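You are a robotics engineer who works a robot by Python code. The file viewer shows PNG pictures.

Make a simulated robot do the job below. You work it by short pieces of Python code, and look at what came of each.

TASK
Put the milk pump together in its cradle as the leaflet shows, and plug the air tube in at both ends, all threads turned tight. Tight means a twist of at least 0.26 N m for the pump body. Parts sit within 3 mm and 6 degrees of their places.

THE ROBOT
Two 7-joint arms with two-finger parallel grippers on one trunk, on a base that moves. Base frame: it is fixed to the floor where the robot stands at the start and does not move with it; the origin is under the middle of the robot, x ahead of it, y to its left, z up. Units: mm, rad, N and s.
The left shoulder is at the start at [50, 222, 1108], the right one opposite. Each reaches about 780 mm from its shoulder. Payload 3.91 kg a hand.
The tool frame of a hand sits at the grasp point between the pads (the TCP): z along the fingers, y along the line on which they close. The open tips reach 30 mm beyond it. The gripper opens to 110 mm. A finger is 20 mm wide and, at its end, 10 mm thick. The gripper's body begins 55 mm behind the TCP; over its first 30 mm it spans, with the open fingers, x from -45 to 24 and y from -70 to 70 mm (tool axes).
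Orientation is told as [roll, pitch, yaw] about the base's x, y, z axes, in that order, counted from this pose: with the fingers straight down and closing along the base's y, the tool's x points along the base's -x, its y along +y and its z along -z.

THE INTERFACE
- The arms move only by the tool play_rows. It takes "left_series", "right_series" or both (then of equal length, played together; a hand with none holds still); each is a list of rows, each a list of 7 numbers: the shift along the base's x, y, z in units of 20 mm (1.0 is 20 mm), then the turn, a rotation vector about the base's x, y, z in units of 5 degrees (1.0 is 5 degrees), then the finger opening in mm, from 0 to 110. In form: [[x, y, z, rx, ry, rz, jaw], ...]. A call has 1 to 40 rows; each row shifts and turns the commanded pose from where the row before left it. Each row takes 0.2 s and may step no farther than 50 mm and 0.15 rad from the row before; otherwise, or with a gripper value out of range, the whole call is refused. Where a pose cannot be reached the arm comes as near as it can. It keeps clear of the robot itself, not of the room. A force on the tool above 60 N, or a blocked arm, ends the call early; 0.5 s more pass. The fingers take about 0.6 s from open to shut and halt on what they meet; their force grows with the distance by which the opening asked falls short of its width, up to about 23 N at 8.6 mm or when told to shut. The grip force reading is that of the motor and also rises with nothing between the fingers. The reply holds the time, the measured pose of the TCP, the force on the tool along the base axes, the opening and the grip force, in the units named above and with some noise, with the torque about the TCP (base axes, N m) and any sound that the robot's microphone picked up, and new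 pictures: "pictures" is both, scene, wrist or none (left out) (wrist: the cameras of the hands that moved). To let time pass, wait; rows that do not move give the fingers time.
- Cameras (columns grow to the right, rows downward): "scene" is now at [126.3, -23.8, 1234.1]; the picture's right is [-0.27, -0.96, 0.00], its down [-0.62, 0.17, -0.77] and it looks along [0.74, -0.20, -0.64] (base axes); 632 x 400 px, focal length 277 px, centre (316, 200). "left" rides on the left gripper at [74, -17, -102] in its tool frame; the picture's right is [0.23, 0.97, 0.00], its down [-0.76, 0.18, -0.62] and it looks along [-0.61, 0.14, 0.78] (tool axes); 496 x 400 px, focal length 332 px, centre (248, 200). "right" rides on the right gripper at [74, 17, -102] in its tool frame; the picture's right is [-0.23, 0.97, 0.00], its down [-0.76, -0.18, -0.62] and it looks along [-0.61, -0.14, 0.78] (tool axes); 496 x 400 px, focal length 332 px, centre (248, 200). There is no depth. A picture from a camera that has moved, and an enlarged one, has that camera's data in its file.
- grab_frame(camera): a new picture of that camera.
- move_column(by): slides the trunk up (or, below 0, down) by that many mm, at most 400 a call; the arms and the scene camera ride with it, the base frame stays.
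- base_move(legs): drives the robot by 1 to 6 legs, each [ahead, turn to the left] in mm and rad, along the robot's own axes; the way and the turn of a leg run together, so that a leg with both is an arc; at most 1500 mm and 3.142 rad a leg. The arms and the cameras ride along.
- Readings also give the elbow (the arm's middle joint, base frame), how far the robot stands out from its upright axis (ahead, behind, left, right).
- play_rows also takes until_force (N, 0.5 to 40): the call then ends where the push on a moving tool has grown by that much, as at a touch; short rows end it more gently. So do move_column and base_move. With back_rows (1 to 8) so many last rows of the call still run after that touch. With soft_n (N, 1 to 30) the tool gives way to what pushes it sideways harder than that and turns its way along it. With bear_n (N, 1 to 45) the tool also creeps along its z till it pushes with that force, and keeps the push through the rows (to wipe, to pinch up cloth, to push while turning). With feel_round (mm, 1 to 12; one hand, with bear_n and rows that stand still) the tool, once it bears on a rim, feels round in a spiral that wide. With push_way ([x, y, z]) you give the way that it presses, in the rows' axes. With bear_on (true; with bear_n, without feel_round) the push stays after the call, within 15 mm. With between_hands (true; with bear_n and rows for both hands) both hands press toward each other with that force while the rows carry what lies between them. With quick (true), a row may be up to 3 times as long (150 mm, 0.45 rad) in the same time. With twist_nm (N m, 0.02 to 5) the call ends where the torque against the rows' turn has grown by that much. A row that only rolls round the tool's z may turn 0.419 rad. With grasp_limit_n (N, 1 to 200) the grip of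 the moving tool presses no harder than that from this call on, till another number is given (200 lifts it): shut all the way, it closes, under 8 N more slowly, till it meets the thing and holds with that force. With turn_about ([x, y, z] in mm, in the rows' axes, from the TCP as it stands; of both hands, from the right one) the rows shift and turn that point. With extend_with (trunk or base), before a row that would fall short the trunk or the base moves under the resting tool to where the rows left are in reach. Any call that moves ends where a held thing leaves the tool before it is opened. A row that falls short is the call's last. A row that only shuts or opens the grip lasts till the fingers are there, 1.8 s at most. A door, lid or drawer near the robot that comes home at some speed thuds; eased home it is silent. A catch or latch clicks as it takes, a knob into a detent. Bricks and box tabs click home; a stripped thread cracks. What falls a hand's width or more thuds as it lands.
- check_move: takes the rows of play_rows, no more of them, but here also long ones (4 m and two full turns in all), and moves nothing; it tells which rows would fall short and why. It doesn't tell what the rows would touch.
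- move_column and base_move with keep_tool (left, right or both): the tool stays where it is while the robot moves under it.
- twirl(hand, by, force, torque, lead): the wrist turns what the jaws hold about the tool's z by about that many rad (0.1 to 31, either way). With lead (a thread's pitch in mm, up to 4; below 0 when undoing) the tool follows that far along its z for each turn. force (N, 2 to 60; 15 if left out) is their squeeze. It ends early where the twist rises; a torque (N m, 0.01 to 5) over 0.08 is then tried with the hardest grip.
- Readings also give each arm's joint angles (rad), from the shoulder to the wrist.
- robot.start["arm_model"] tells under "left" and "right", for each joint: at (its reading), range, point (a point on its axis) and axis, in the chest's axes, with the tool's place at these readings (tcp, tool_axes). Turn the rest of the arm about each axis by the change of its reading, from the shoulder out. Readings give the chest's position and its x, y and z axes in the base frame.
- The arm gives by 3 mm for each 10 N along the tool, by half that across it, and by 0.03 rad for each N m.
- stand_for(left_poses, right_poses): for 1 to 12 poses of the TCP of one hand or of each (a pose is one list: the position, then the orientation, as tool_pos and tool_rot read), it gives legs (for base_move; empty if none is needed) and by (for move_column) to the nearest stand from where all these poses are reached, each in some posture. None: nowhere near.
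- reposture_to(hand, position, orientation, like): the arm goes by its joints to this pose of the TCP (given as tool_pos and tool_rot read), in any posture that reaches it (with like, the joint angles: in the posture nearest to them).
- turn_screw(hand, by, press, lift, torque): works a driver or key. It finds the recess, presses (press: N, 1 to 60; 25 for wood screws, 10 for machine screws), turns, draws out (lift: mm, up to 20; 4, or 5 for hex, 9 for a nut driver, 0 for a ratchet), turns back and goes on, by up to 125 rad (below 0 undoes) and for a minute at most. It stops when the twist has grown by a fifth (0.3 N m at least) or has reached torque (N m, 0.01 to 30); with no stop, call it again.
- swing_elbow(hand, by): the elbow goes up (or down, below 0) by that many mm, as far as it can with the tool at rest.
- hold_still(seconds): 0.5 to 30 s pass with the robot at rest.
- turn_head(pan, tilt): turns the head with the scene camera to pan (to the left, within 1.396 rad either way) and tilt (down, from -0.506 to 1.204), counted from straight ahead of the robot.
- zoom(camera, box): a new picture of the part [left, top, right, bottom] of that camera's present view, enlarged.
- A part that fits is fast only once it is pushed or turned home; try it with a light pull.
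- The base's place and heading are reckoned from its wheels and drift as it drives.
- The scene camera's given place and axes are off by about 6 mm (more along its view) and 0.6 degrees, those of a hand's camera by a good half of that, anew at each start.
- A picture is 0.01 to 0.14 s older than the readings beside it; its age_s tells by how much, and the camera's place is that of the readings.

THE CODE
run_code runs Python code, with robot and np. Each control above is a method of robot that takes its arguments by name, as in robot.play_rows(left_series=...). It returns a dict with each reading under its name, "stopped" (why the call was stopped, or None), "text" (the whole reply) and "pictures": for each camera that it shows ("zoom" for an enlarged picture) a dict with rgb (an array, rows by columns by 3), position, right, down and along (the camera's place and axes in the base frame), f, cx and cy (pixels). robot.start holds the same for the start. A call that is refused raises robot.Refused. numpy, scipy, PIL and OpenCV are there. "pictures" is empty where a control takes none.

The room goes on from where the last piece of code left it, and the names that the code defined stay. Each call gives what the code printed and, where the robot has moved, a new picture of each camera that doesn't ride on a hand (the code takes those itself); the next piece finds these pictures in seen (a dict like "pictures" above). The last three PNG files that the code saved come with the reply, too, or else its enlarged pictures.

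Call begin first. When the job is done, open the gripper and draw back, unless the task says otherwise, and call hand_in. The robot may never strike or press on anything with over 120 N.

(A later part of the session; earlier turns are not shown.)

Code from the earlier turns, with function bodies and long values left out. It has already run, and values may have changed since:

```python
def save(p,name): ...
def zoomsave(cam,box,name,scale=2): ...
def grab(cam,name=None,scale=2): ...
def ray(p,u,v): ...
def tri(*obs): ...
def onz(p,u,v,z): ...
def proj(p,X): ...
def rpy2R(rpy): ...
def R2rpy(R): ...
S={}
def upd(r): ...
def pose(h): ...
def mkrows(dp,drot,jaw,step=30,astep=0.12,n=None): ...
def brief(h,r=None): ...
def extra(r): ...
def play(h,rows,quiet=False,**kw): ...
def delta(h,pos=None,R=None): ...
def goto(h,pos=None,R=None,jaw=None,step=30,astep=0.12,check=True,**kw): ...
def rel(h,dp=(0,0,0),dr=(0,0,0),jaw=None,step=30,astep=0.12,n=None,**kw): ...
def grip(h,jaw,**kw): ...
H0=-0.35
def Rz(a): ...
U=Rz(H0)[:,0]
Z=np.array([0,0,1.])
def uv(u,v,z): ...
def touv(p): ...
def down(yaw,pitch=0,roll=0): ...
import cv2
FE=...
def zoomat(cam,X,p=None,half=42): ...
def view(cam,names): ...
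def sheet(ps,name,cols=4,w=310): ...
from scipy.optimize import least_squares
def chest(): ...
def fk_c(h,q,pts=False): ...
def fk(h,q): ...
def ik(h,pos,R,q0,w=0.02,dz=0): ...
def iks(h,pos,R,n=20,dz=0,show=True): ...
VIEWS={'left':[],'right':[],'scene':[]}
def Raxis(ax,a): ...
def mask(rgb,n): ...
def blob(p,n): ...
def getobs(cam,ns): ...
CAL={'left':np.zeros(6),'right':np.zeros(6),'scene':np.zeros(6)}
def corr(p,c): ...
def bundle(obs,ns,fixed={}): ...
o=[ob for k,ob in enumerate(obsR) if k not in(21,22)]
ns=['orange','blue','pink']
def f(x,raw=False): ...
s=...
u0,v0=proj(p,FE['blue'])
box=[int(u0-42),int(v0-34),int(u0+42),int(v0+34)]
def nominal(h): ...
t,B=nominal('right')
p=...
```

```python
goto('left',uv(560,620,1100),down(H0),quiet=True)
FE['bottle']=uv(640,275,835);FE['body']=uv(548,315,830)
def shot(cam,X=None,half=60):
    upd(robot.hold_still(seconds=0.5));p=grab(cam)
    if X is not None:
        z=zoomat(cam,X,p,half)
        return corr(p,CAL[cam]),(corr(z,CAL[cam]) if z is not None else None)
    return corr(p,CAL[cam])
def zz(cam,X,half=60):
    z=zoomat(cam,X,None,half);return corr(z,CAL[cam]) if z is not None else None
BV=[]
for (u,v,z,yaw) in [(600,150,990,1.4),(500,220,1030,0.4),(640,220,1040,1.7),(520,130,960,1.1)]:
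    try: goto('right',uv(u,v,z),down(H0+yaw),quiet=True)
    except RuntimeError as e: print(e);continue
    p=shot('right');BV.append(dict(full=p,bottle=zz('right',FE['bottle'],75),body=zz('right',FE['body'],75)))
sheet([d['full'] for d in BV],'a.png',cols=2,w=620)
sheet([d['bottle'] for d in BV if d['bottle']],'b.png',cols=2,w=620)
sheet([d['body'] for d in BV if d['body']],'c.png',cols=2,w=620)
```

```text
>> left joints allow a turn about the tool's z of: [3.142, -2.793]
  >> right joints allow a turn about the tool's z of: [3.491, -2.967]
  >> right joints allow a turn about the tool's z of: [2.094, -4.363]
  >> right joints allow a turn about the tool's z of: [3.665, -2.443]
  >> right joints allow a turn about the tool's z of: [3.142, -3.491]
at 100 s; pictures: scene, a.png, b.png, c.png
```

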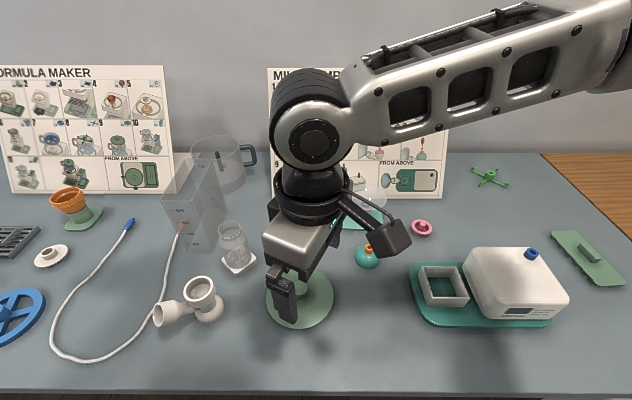

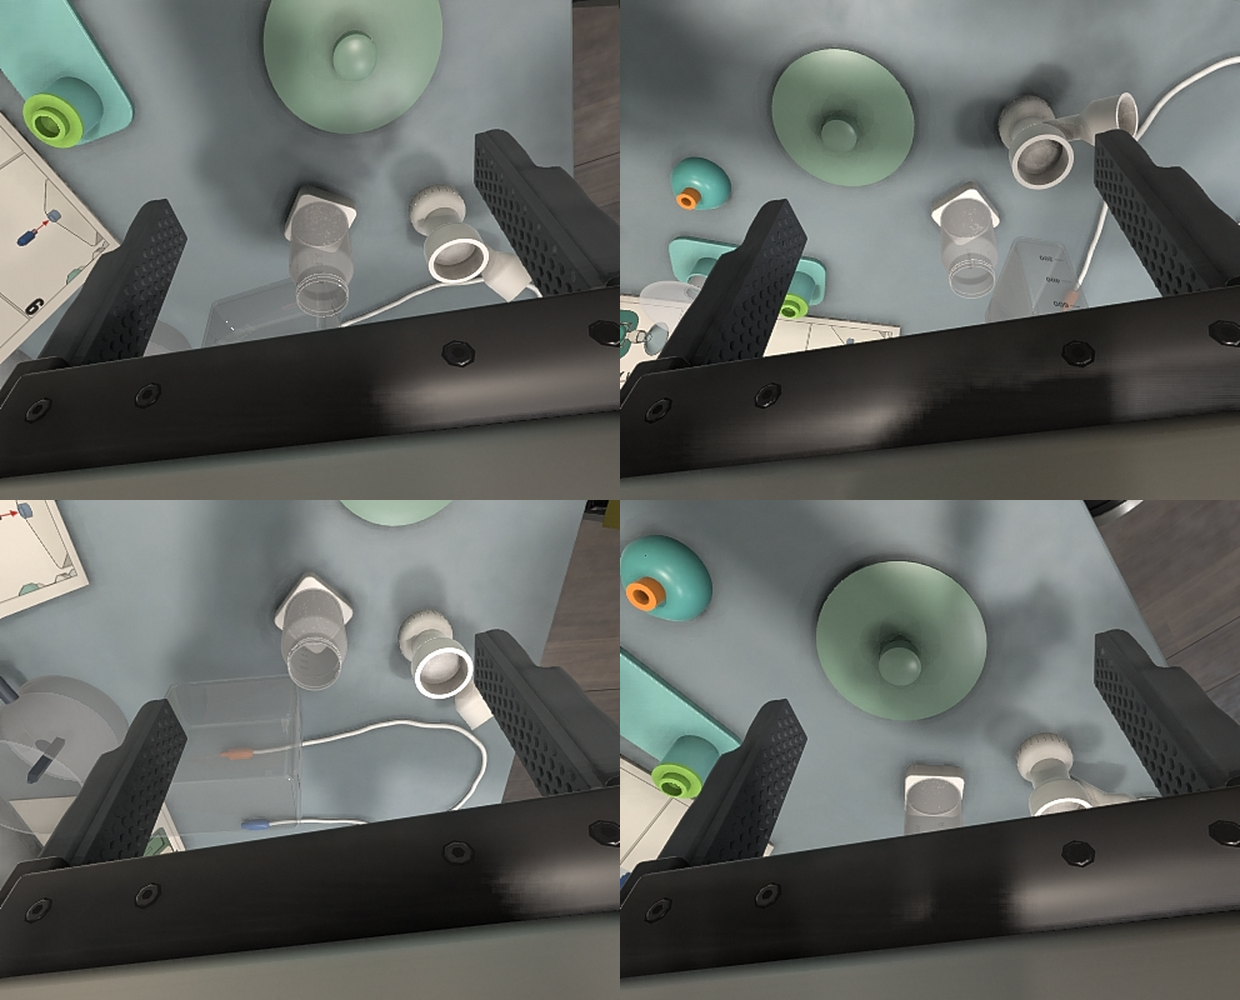

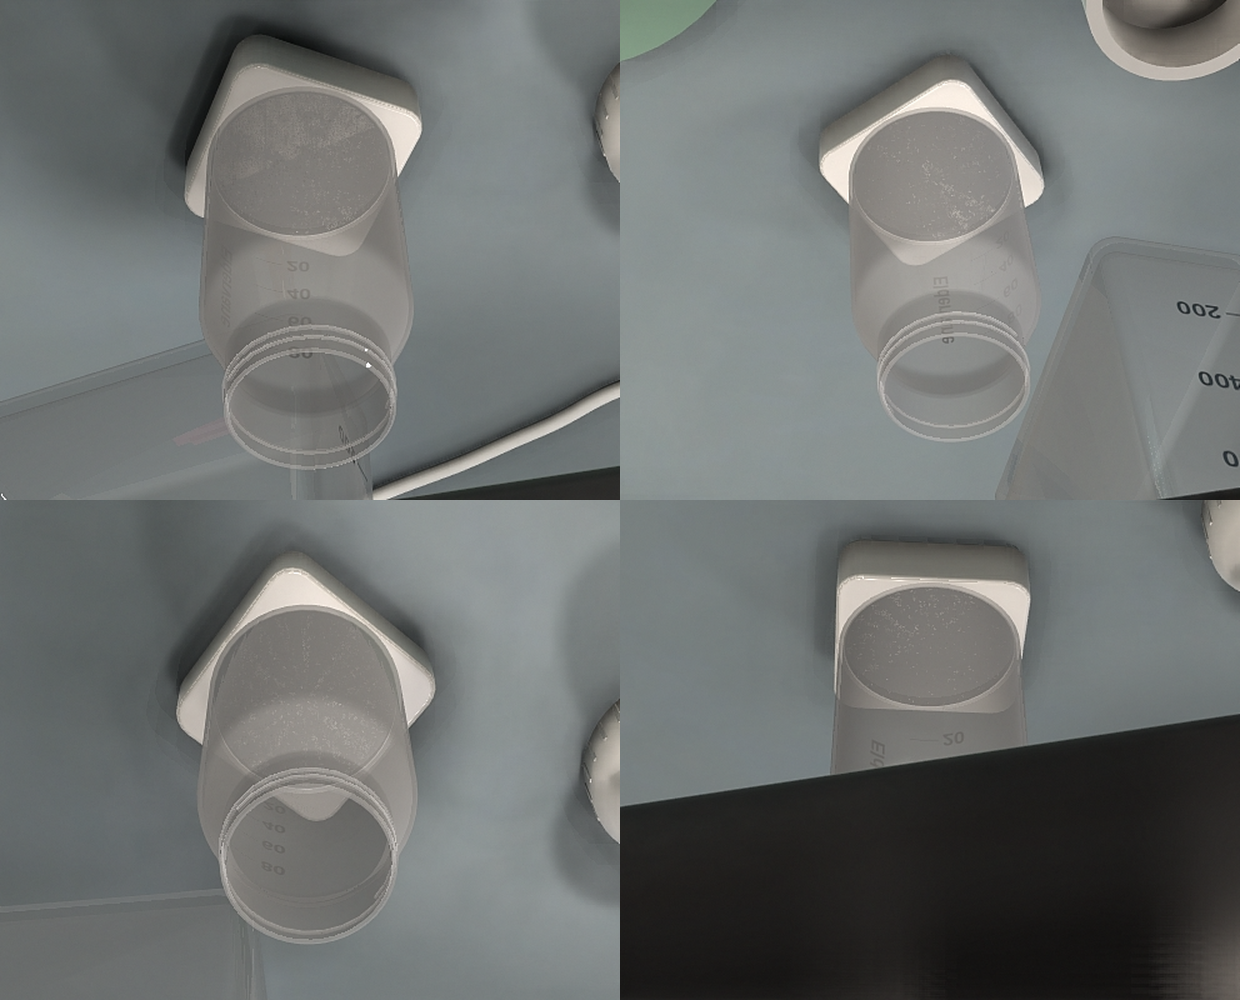

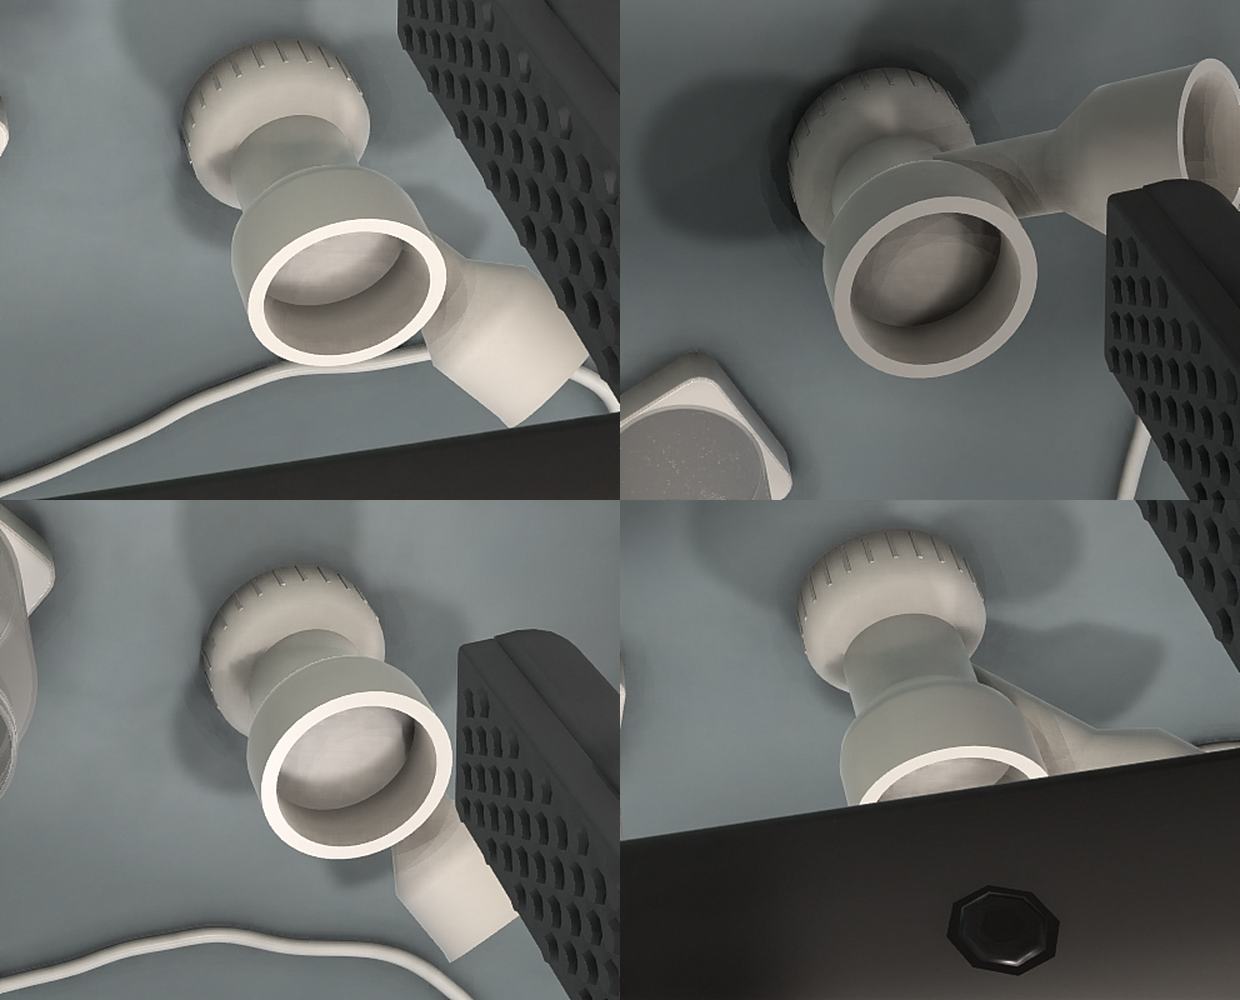

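```python
from scipy.ndimage import map_coordinates,gaussian_filter
def circle(c,r,n=(0,0,1),N=60,a0=0,a1=2*np.pi):
    n=np.asarray(n,float);n=n/np.linalg.norm(n);e1=np.cross([0,1,0] if abs(n[2])>0.9 else [0,0,1],n);e1/=np.linalg.norm(e1);e2=np.cross(n,e1)
    t=np.linspace(a0,a1,N);return np.asarray(c)+r*(np.outer(np.cos(t),e1)+np.outer(np.sin(t),e2))
def seg(a,b,N=15): return np.linspace(a,b,N)
def square(c,w,yaw,trim=0.0,w2=None):
    R=Rz(yaw);h=w/2;out=[]
    for k in range(4):
        Rk=R@Rz(k*np.pi/2);out.append(seg(np.asarray(c)+Rk@[h,-h+trim,0],np.asarray(c)+Rk@[h,h-trim,0]))
    return out
def overlay(p,curves,scale=2,col=(255,255,0),pts=None):
    im=cv2.resize(np.ascontiguousarray(p['rgb']),None,fx=scale,fy=scale,interpolation=cv2.INTER_CUBIC)
    for c in curves:
        q=proj(p,c)*scale-0.5;cv2.polylines(im,[np.round(q*16).astype(np.int32)],False,col,1,cv2.LINE_AA,4)
    return im
def edgefit(ps,model,x0,search=(8,5,3),sig=1.0,prior=None,verbose=True):
    x=np.array(x0,float);G=[gaussian_filter(p['rgb'].astype(float),(sig,sig,0)) for p in ps]
    for sr in search:
        T=[]
        for k,(p,g) in enumerate(zip(ps,G)):
            for j,c in enumerate(model(x)):
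                q=proj(p,c);t=np.gradient(q,axis=0);t/=np.linalg.norm(t,axis=1)[:,None]+1e-9;n=np.stack([t[:,1],-t[:,0]],1)
                ss=np.arange(-sr,sr+.01,0.25);P=q[:,None]+ss[None,:,None]*n[:,None]
                I=np.stack([map_coordinates(g[...,ch],[P[...,1]-.5,P[...,0]-.5],order=1,mode='nearest') for ch in range(3)],-1)
                D=np.linalg.norm(I[:,4:]-I[:,:-4],axis=-1);i=D.argmax(1);s=ss[2:-2][i]
                ok=(D.max(1)>3)&(i>0)&(i<D.shape[1]-1)&(q[:,0]>3)&(q[:,1]>3)&(q[:,0]<g.shape[1]-3)&(q[:,1]<g.shape[0]-3)
                T.append((k,j,ok,q+s[:,None]*n,n))
        def f(x):
            cs=model(x);e=[(((proj(ps[k],cs[j])-t)*n).sum(1))[ok] for k,j,ok,t,n in T]
            if prior is not None: e.append(prior(x))
            return np.concatenate(e)
        s=least_squares(f,x,loss='cauchy',f_scale=1.5,x_scale='jac');x=s.x
    if verbose: print('fit',x,'median res px %.2f'%np.median(np.abs(s.fun)),'n',len(s.fun))
    return x
k=1.25
bz=[d['bottle'] for d in BV];oz=[d['body'] for d in BV]
bt=tri((bz[0],310/k,403/k),(bz[1],333/k,380/k),(bz[2],308/k,358/k));print('bottle top',bt,touv(bt[0]))
bb=tri((bz[0],300/k,162/k),(bz[1],312/k,175/k),(bz[2],303/k,197/k),(bz[3],311/k,146/k));print('bottle bottom',bb,touv(bb[0]))
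ot=tri((oz[0],347/k,292/k),(oz[1],315/k,287/k),(oz[2],356/k,275/k));print('body top',ot,touv(ot[0]))
a=onz(bz[3],230/k,77/k,bb[0][2]);b=onz(bz[3],400/k,82/k,bb[0][2]);print(a,b,np.arctan2(*(b-a)[1::-1]))
xo=edgefit(oz[:3],lambda x:[circle(x[:3],x[3]),circle(x[:3],x[4])],np.r_[ot[0],21,18])
xb=edgefit(bz,lambda x:square(x[:3],x[3],x[4],7),np.r_[bb[0],48,np.arctan2(*(b-a)[1::-1])],search=(5,4,3))
xt=edgefit(bz[:3],lambda x:[circle(x[:3],x[3])],np.r_[bt[0],17],search=(5,3))
sheet([overlay(p,square(xb[:3],xb[3],xb[4])+[circle(xt[:3],xt[3]),circle(xb[:3],22)]) for p in bz],'a.png',2,620)
sheet([overlay(p,[circle(xo[:3],xo[3]),circle(xo[:3],xo[4])]) for p in oz],'b.png',2,620)
```

```text
bottle top (array([700.64 ,  37.911, 881.94 ]), [0.8, 1.0, 0.8]) [645.162 275.86  881.94 ]
bottle bottom (array([700.853,  37.859, 793.255]), [0.9, 1.0, 0.3, 0.9]) [645.38  275.885 793.255]
body top (array([619.241, 102.172, 853.412]), [0.7, 0.7, 0.8]) [546.663 308.314 853.412]
[689.764   7.199 793.255] [669.146  47.319 793.255] 2.045498039180629
fit [619.478 101.615 854.086  22.051  18.471] median res px 0.70 n 243
fit [700.041  37.497 794.671  49.634   2.021] median res px 0.75 n 152
fit [700.878  37.768 881.875  17.227] median res px 0.97 n 123
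at 100 s; pictures: a.png, b.png
```

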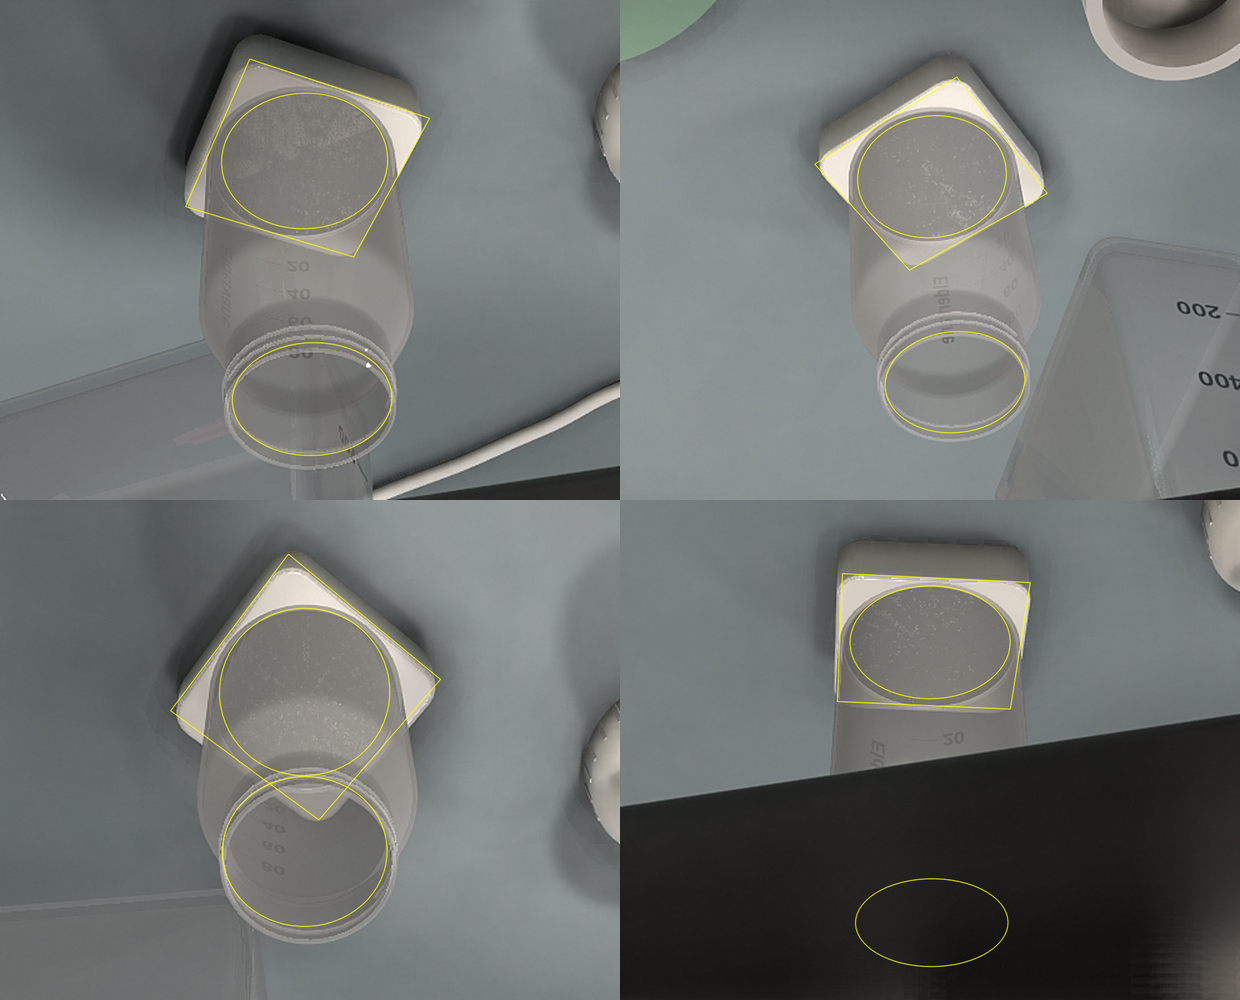

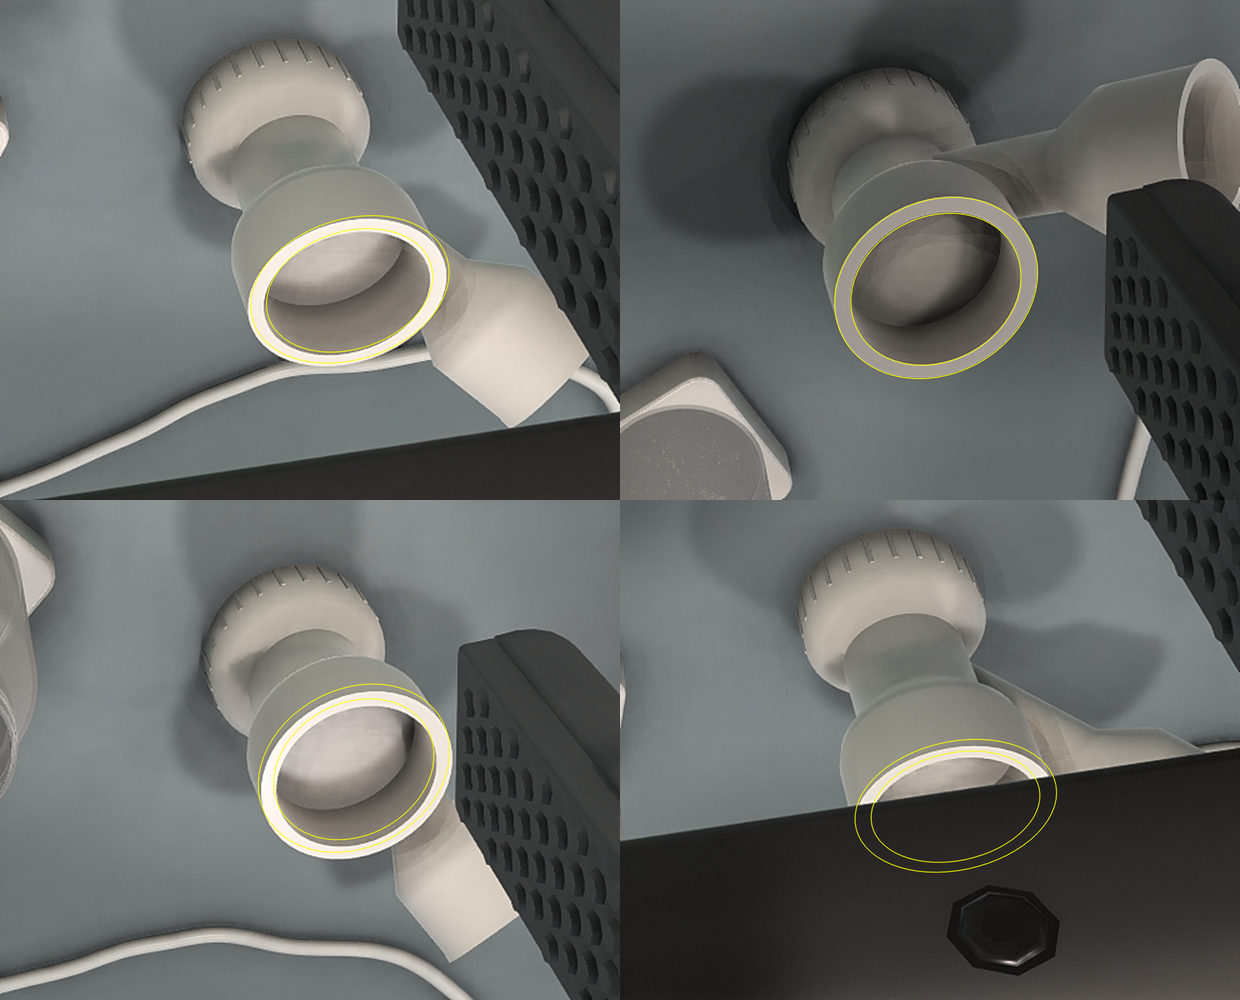

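```python
def shifted(p,s):
    q=dict(p);q['position']=p['position']+p['right']*s[0]+p['down']*s[1];return q
def edgefit(ps,model,x0,search=(10,7,5,3),sig=1.0,prior=None,verbose=True,sd=0.7,ret=False):
    nx=len(x0);x=np.r_[np.array(x0,float),np.zeros(2*len(ps))];G=[gaussian_filter(p['rgb'].astype(float),(sig,sig,0)) for p in ps]
    cams=lambda x:[shifted(p,x[nx+2*k:nx+2*k+2]) for k,p in enumerate(ps)]
    for sr in search:
        T=[]
        for k,(p,g) in enumerate(zip(cams(x),G)):
            for j,c in enumerate(model(x[:nx])):
                q=proj(p,c);t=np.gradient(q,axis=0);t/=np.linalg.norm(t,axis=1)[:,None]+1e-9;n=np.stack([t[:,1],-t[:,0]],1)
                ss=np.arange(-sr,sr+.01,0.25);P=q[:,None]+ss[None,:,None]*n[:,None]
                I=np.stack([map_coordinates(g[...,ch],[P[...,1]-.5,P[...,0]-.5],order=1,mode='nearest') for ch in range(3)],-1)
                D=np.linalg.norm(I[:,4:]-I[:,:-4],axis=-1);i=D.argmax(1);s=ss[2:-2][i]
                ok=(D.max(1)>3)&(i>0)&(i<D.shape[1]-1)&(q[:,0]>3)&(q[:,1]>3)&(q[:,0]<g.shape[1]-3)&(q[:,1]<g.shape[0]-3)
                T.append((k,j,ok,q+s[:,None]*n,n))
        def f(x):
            cs=model(x[:nx]);cm=cams(x);e=[(((proj(cm[k],cs[j])-t)*n).sum(1))[ok] for k,j,ok,t,n in T]
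            e.append(x[nx:]/sd*0.5)
            if prior is not None: e.append(prior(x[:nx]))
            return np.concatenate(e)
        s=least_squares(f,x,loss='soft_l1',f_scale=0.7,x_scale='jac');x=s.x
    if verbose: print('fit',x[:nx],'median res px %.2f'%np.median(np.abs(s.fun)),'n',len(s.fun),'shifts',x[nx:].round(1))
    return (x[:nx],cams(x)) if ret else x[:nx]
RV=[corr(d['full'],CAL['right']) for d in VIEWS['right']]
k=1.6
w0=[tri((RV[0],192/0.625,15/0.625),(RV[5],(448-310)/0.625,(265-250)/0.625)),tri((RV[0],242/0.625,5/0.625),(RV[5],(490-310)/0.625,(257-250)/0.625))]
print(w0)
sheet([RV[0],RV[5],RV[6],RV[9]],'a.png',2,620)
sheet([BV[2]['full']],'b.png',1,1240)
```

```text
[(array([ 464.832, -299.767,  831.05 ]), [2.5, 2.5]), (array([ 490.789, -245.596,  820.624]), [2.2, 2.2])]
at 100 s; pictures: a.png, b.png
```

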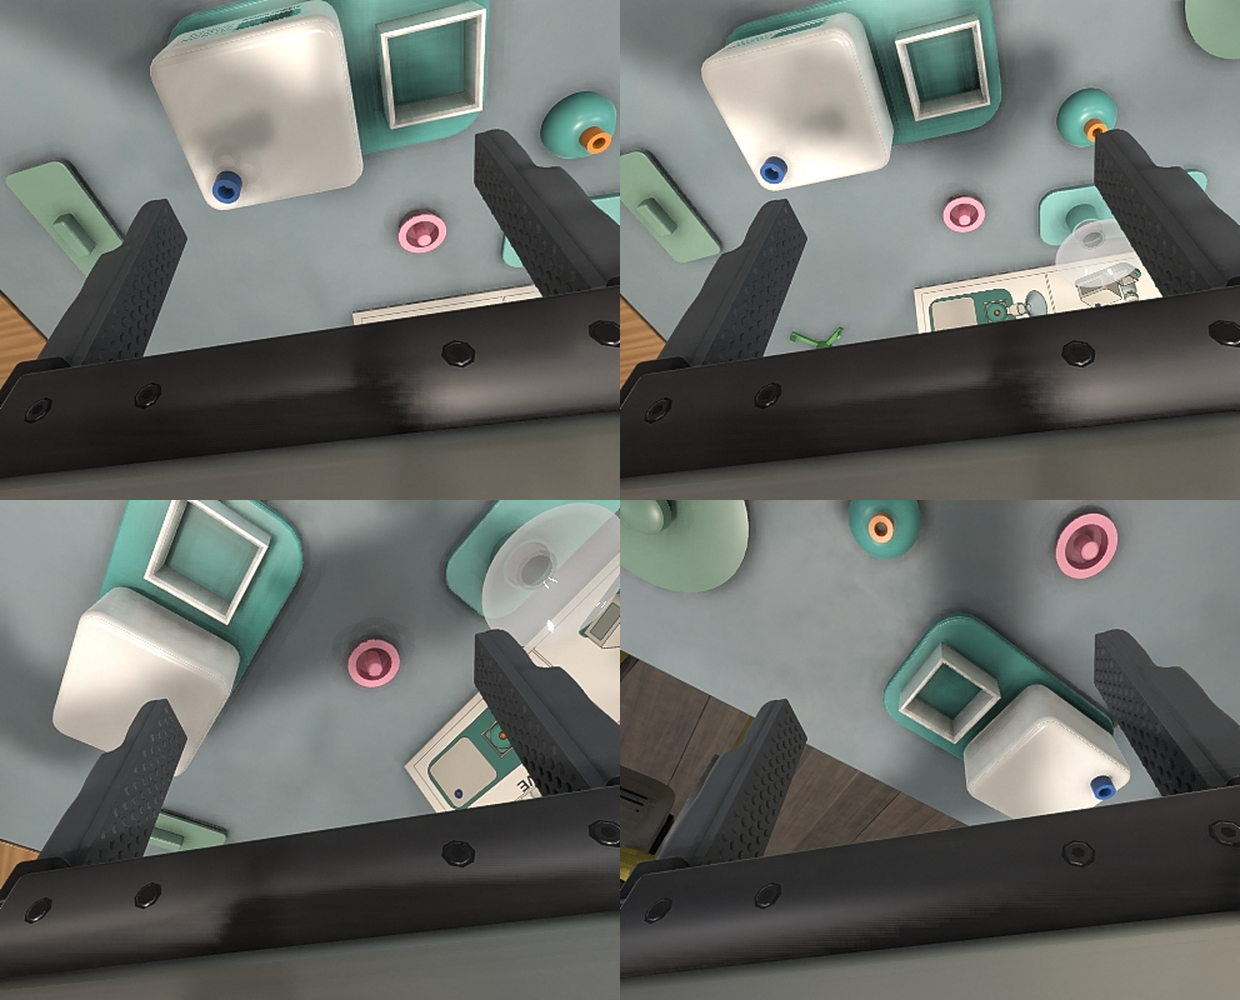

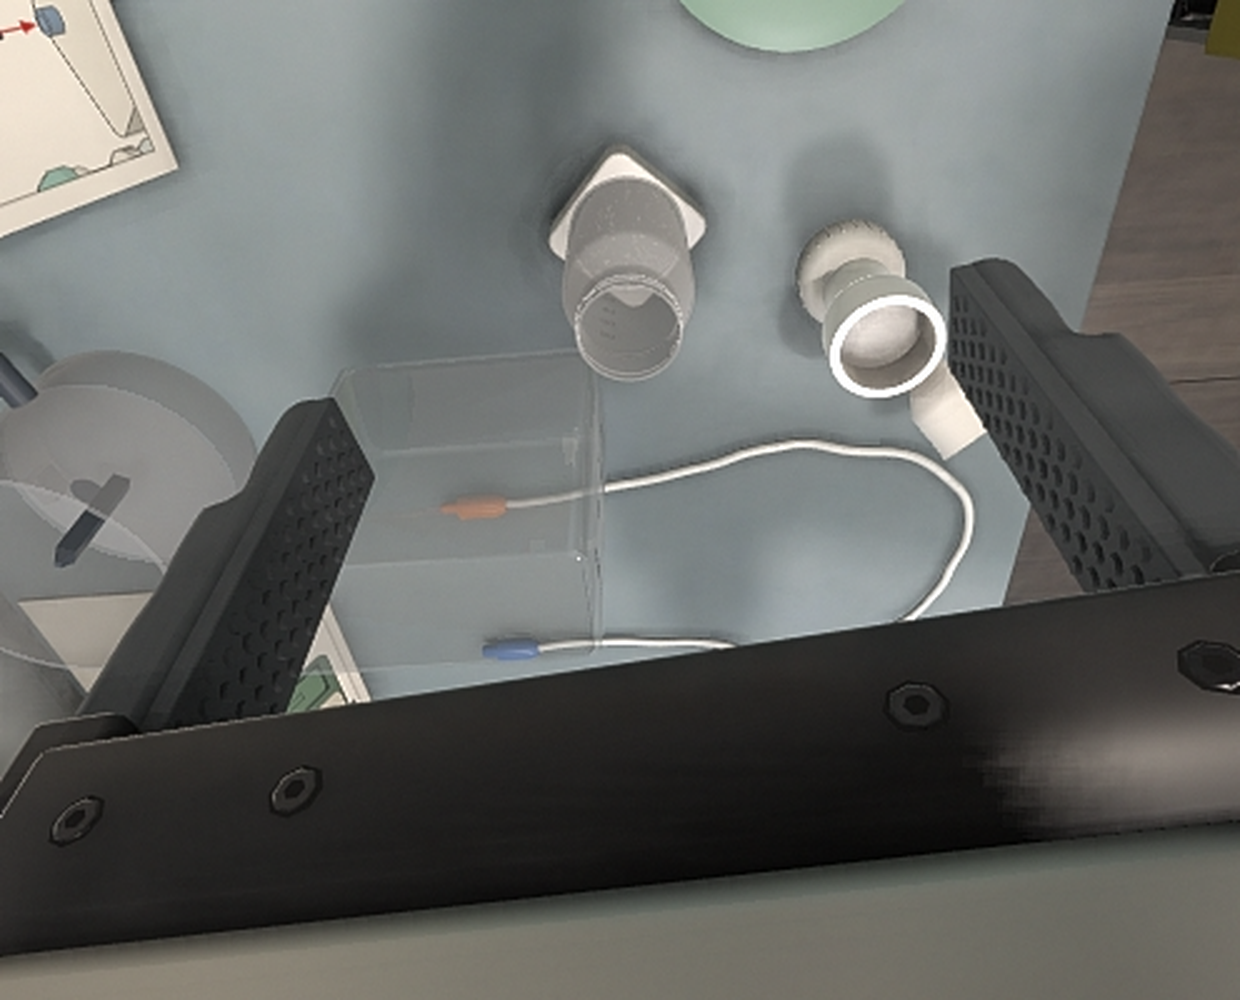

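```python
k=1.25
cs=[tri((RV[0],380/k,35/k),(RV[5],277/k,46/k),(RV[6],144/k,79/k),(RV[9],329/k,242/k)),
tri((RV[0],485/k,12/k),(RV[5],360/k,27/k),(RV[9],280/k,200/k)),
tri((RV[0],481/k,112/k),(RV[5],371/k,105/k),(RV[6],269/k,47/k),(RV[9],327/k,153/k)),
tri((RV[0],391/k,129/k),(RV[5],295/k,121/k),(RV[6],225/k,122/k),(RV[9],379/k,197/k))]
for c in cs: print(c,touv(c[0]))
wc=np.mean([c[0] for c in cs],0)
xw,cm=edgefit([RV[i] for i in (0,5,6,9)],lambda x:square(x[:3],x[3],x[4],4),np.r_[wc,64,H0],search=(2.5,2,1.5),sig=0.6,ret=True)
print(touv(xw[:3]))
sheet([overlay(p,square(xw[:3],xw[3],xw[4])) for p in cm],'a.png',2,620)
p=BV[2]['full']
for q in [(595,350),(340,368),(590,435),(360,452)]: print('tank bottom',touv(onz(p,q[0]/2.5,q[1]/2.5,780)))
for q in [(595,555),(600,652)]: print('tank top',[touv(onz(p,q[0]/2.5,q[1]/2.5,z)) for z in(920,940,950)])
for q in [(441,510),(507,507),(483,651),(540,648)]: print('plug',touv(onz(p,q[0]/2.5,q[1]/2.5,786)))
```

```text
(array([ 470.612, -303.102,  824.779]), [1.4, 2.5, 1.5, 4.1]) [ 546.013 -123.354  824.779]
(array([ 496.68 , -247.084,  815.561]), [1.9, 1.6, 0.5]) [551.292 -61.794 815.561]
(array([ 550.689, -269.918,  820.889]), [1.3, 1.1, 1.7, 3.0]) [609.856 -64.723 820.889]
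(array([ 526.13 , -325.367,  823.681]), [0.8, 1.3, 1.7, 0.7]) [ 605.8   -125.232  823.681]
fit [ 510.805 -286.529  822.743   64.474   -0.365] median res px 0.19 n 166 shifts [ 0.9 -0.4 -0.2  0.3  0.4  0.7 -0.2 -0.4]
[578.086 -94.004 822.743]
tank bottom [666.468 338.58  780.   ]
tank bottom [793.878 335.444 780.   ]
tank bottom [675.206 388.284 780.   ]
tank bottom [799.262 386.454 780.   ]
tank top [array([664.272, 346.193, 920.   ]), array([661.593, 327.945, 940.   ]), array([660.254, 318.82 , 950.   ])]
tank top [array([668.726, 399.293, 920.   ]), array([665.649, 376.289, 940.   ]), array([664.11 , 364.786, 950.   ])]
plug [763.466 425.761 786.   ]
plug [726.474 427.441 786.   ]
plug [764.493 544.582 786.   ]
plug [727.357 545.541 786.   ]
at 100 s; pictures: a.png
```

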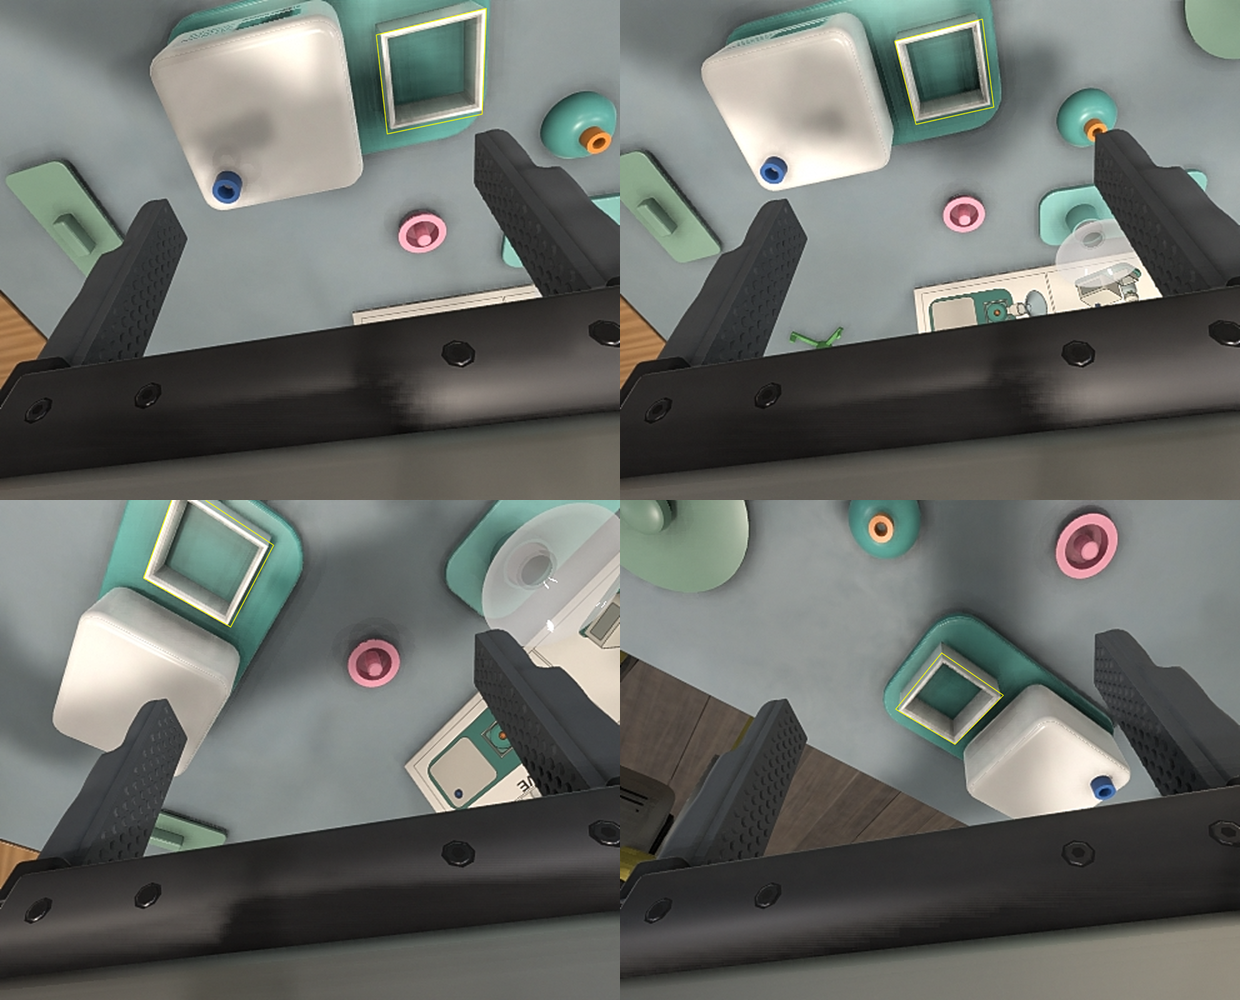

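```python
WV=[]
for (u,v,z,yaw) in [(560,-150,950,1.8),(530,-100,940,0.2),(590,-30,950,-1.4)]:
    goto('right',uv(u,v,z),down(H0+yaw),quiet=True)
    shot('right');WV.append(zz('right',xw[:3],110))
xw2,cm=edgefit(WV,lambda x:square(x[:3],x[3],x[4],4),np.r_[xw[:3],62,xw[4]],search=(6,4,3,2),ret=True)
print(touv(xw2[:3]))
sheet([overlay(p,square(xw2[:3],xw2[3],xw2[4])+square(xw2[:3]-Z*30,52,xw2[4])) for p in cm],'a.png',2,620)
```

```text
>> right joints allow a turn about the tool's z of: [3.84, -2.094]
  >> right joints allow a turn about the tool's z of: [2.094, -3.84]
  >> right joints allow a turn about the tool's z of: [0.349, -5.585]
fit [ 510.719 -286.263  823.769   61.415   -0.364] median res px 0.24 n 170 shifts [-1.8  0.8  1.2 -0.2  1.  -0.9]
[577.914 -93.783 823.769]
at 111 s; pictures: scene, a.png
```

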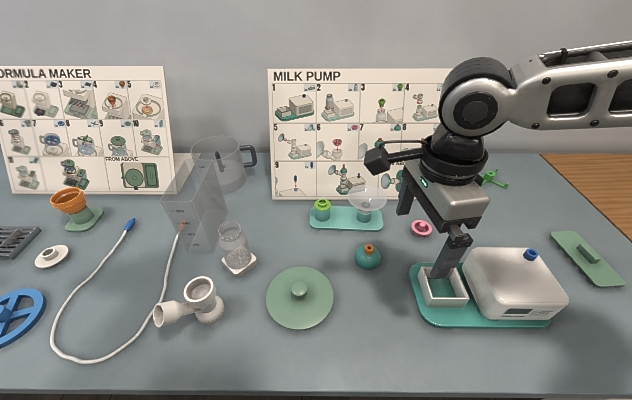

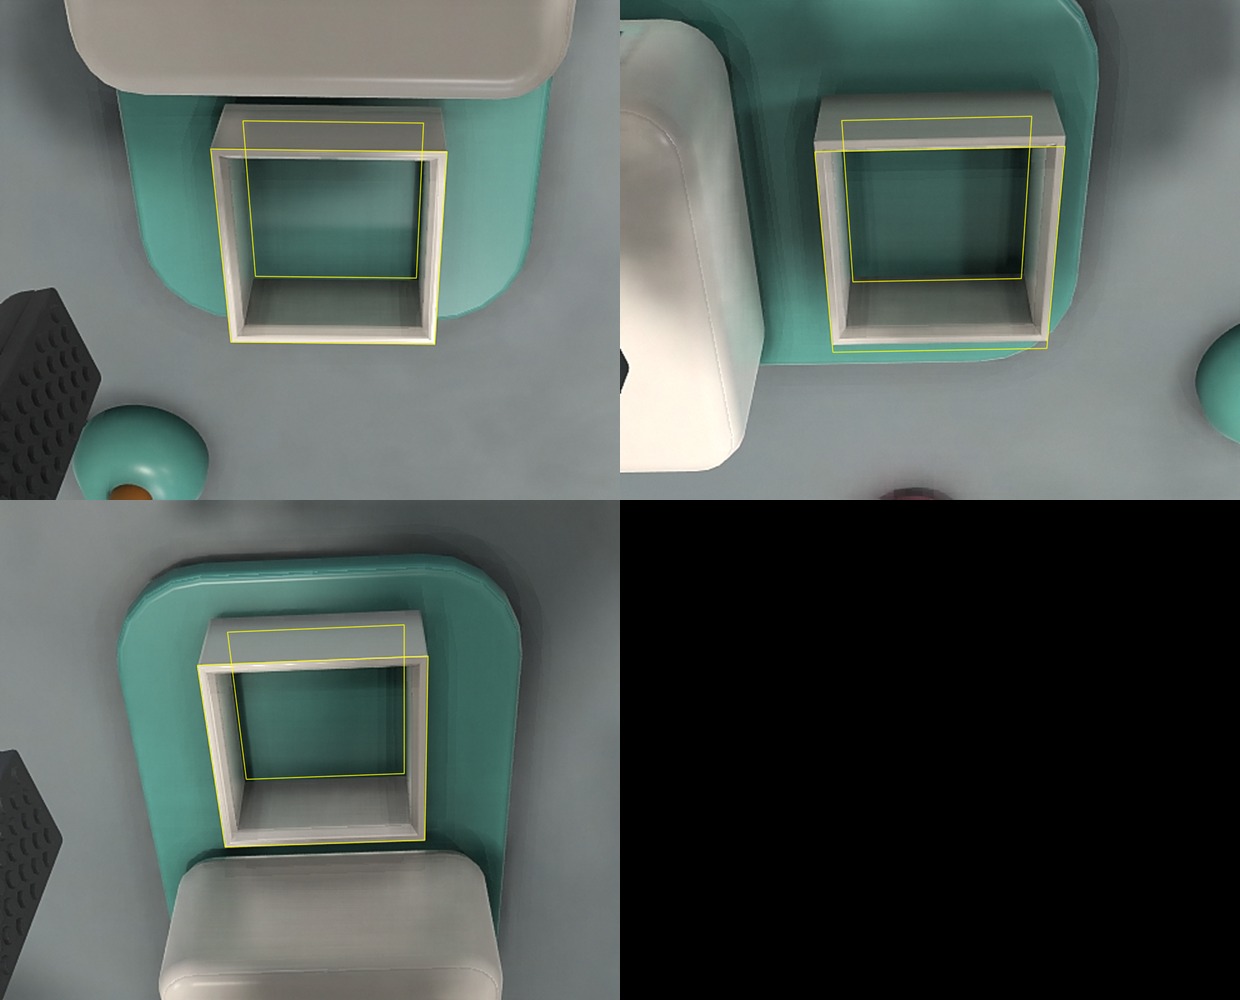

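```python
WV2=[WV[0],shifted(WV[1],[0,2.0]),WV[2]]
xw2,cm=edgefit(WV,lambda x:square(x[:3],x[3],x[4],4),np.r_[xw2[:3]-U*1.5,61.4,xw2[4]],search=(8,5,3,2),ret=True);print(touv(xw2[:3]))
WELL=xw2[:3].copy();WYAW=xw2[4]
BOT=(xb[:3]+xt[:3])/2;BOT[2]=0;print(touv(BOT))
goto('right',uv(590,-30,1000),down(H0+0),quiet=True)
goto('right',BOT+Z*975,down(H0+1.05),jaw=76)
print(robot.check_move(right_series=[[0,0,-110/20,0,0,0,76]])['text'],S['right_joint angles'])
p=shot('right');sheet([overlay(p,[circle(xt[:3],17.5),circle(xb[:3],24)])],'a.png',1,992)
```

```text
fit [ 510.35  -284.618  825.585   60.891   -0.365] median res px 0.22 n 155 shifts [-1.   0.9  2.7 -0.1  0.  -1.1]
[577.004 -92.364 825.585]
[645.089 275.537   0.   ]
  >> right joints allow a turn about the tool's z of: [2.094, -4.189]
  >> right joints allow a turn about the tool's z of: [2.967, -3.142]
right pos [698.9  38.8 974.7] rot [-0.002  0.009  0.697] F [-0.2 -1.1  1.3] T [ 0.   -0.01  0.03] gap 75.7 grip 0.0 stop None
every row is in reach [1.728, -0.326, -1.693, 0.895, 1.796, -1.539, 0.152]
at 117 s; pictures: scene, a.png
```

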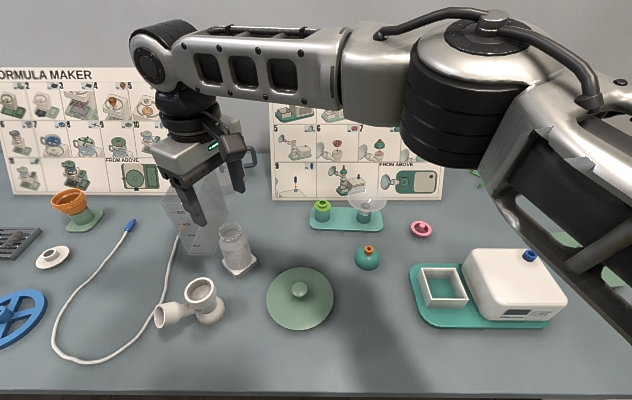

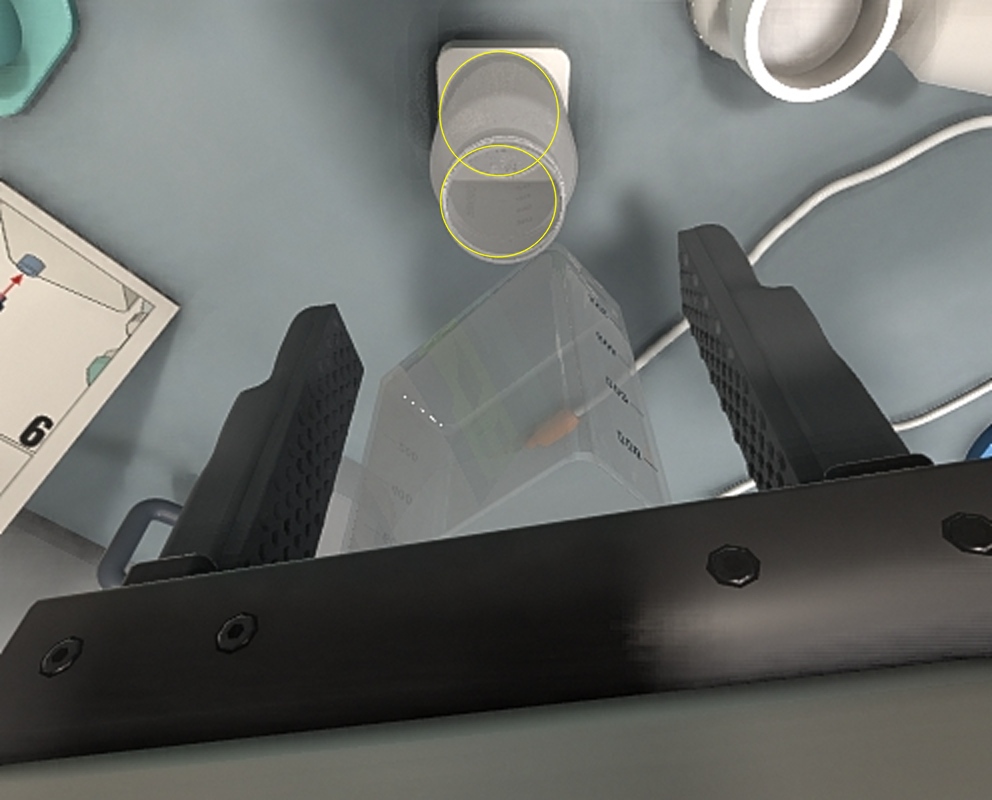

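```python
ref=None
def shiftpx(a,b):
    a=cv2.cvtColor(np.ascontiguousarray(a),cv2.COLOR_RGB2GRAY).astype(np.float32);b=cv2.cvtColor(np.ascontiguousarray(b),cv2.COLOR_RGB2GRAY).astype(np.float32)
    w=np.eye(2,3,dtype=np.float32);cc,w=cv2.findTransformECC(a,b,w,cv2.MOTION_TRANSLATION,(3,100,1e-6),None,5);return w[:,2]
for i in range(8):
    rel('right',(0,0,8),quiet=True);rel('right',(0,0,-8),quiet=True);upd(robot.hold_still(seconds=0.5))
    z=robot.zoom(camera='right',box=[190,10,314,110])['pictures']['zoom']
    if ref is None: ref=z
    print(S['right_tool_pos'],S['right_tool_rot'],z['position'],z['along'],'img shift mm',shiftpx(ref['rgb'],z['rgb'])/z['f']*280, 'pred',(proj(z,xb[:3])-proj(ref,xb[:3]))/z['f']*280,S['right_joint angles'])
save(z,'a.png')
```

```text
>> right joints allow a turn about the tool's z of: [2.967, -3.142]
  >> right joints allow a turn about the tool's z of: [2.967, -3.142]
[700.4, 39.4, 973.5] [-0.001, 0.005, 0.693] [ 631.9    5.8 1076.1] [ 0.554  0.276 -0.785] img shift mm [0. 0.] pred [0. 0.] [1.726, -0.325, -1.689, 0.899, 1.789, -1.538, 0.157]
  >> right joints allow a turn about the tool's z of: [2.967, -3.142]
  >> right joints allow a turn about the tool's z of: [2.967, -3.142]
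[699.8, 38.1, 974.0] [0.0, 0.005, 0.692] [ 631.8    5.7 1076.3] [ 0.555  0.275 -0.785] img shift mm [0.103 0.054] pred [0.114 0.041] [1.723, -0.323, -1.684, 0.901, 1.784, -1.539, 0.157]
  >> right joints allow a turn about the tool's z of: [2.967, -3.142]
  >> right joints allow a turn about the tool's z of: [2.967, -3.142]
[700.6, 39.0, 972.7] [0.0, 0.005, 0.692] [ 632.     5.6 1076.4] [ 0.554  0.276 -0.785] img shift mm [ 0.219 -0.147] pred [ 0.236 -0.087] [1.744, -0.326, -1.712, 0.899, 1.82, -1.525, 0.152]
  >> right joints allow a turn about the tool's z of: [2.967, -3.142]
  >> right joints allow a turn about the tool's z of: [2.967, -3.142]
[700.3, 36.8, 974.0] [0.0, 0.005, 0.692] [ 631.8    5.9 1075.9] [ 0.554  0.276 -0.785] img shift mm [-0.132  0.018] pred [-0.171  0.109] [1.74, -0.326, -1.709, 0.899, 1.813, -1.529, 0.154]
  >> right joints allow a turn about the tool's z of: [2.967, -3.142]
  >> right joints allow a turn about the tool's z of: [2.967, -3.142]
[699.4, 38.2, 976.6] [0.0, 0.005, 0.692] [ 632.3    5.2 1077.1] [ 0.555  0.274 -0.786] img shift mm [ 0.061 -0.134] pred [ 1.122 -0.139] [1.74, -0.325, -1.702, 0.901, 1.81, -1.534, 0.155]
  >> right joints allow a turn about the tool's z of: [2.967, -3.142]
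  >> right joints allow a turn about the tool's z of: [2.967, -3.142]
[699.5, 36.8, 973.7] [0.0, 0.005, 0.692] [ 632.4    4.1 1075.8] [ 0.556  0.276 -0.784] img shift mm [0.39  0.342] pred [ 1.685 -0.063] [1.735, -0.323, -1.698, 0.902, 1.803, -1.534, 0.155]
  >> right joints allow a turn about the tool's z of: [2.967, -3.142]
  >> right joints allow a turn about the tool's z of: [2.967, -3.142]
[699.8, 38.2, 973.7] [0.0, 0.005, 0.692] [ 632.2    5.7 1075. ] [ 0.555  0.275 -0.785] img shift mm [-0.7   -0.316] pred [0.315 0.123] [1.731, -0.326, -1.693, 0.897, 1.796, -1.538, 0.155]
  >> right joints allow a turn about the tool's z of: [2.967, -3.142]
  >> right joints allow a turn about the tool's z of: [2.967, -3.142]
[698.7, 38.5, 973.9] [0.0, 0.005, 0.692] [ 632.     4.8 1076.2] [ 0.555  0.276 -0.784] img shift mm [0.378 0.733] pred [ 0.866 -0.013] [1.73, -0.321, -1.688, 0.904, 1.791, -1.539, 0.159]
at 130 s; pictures: scene, a.png
```

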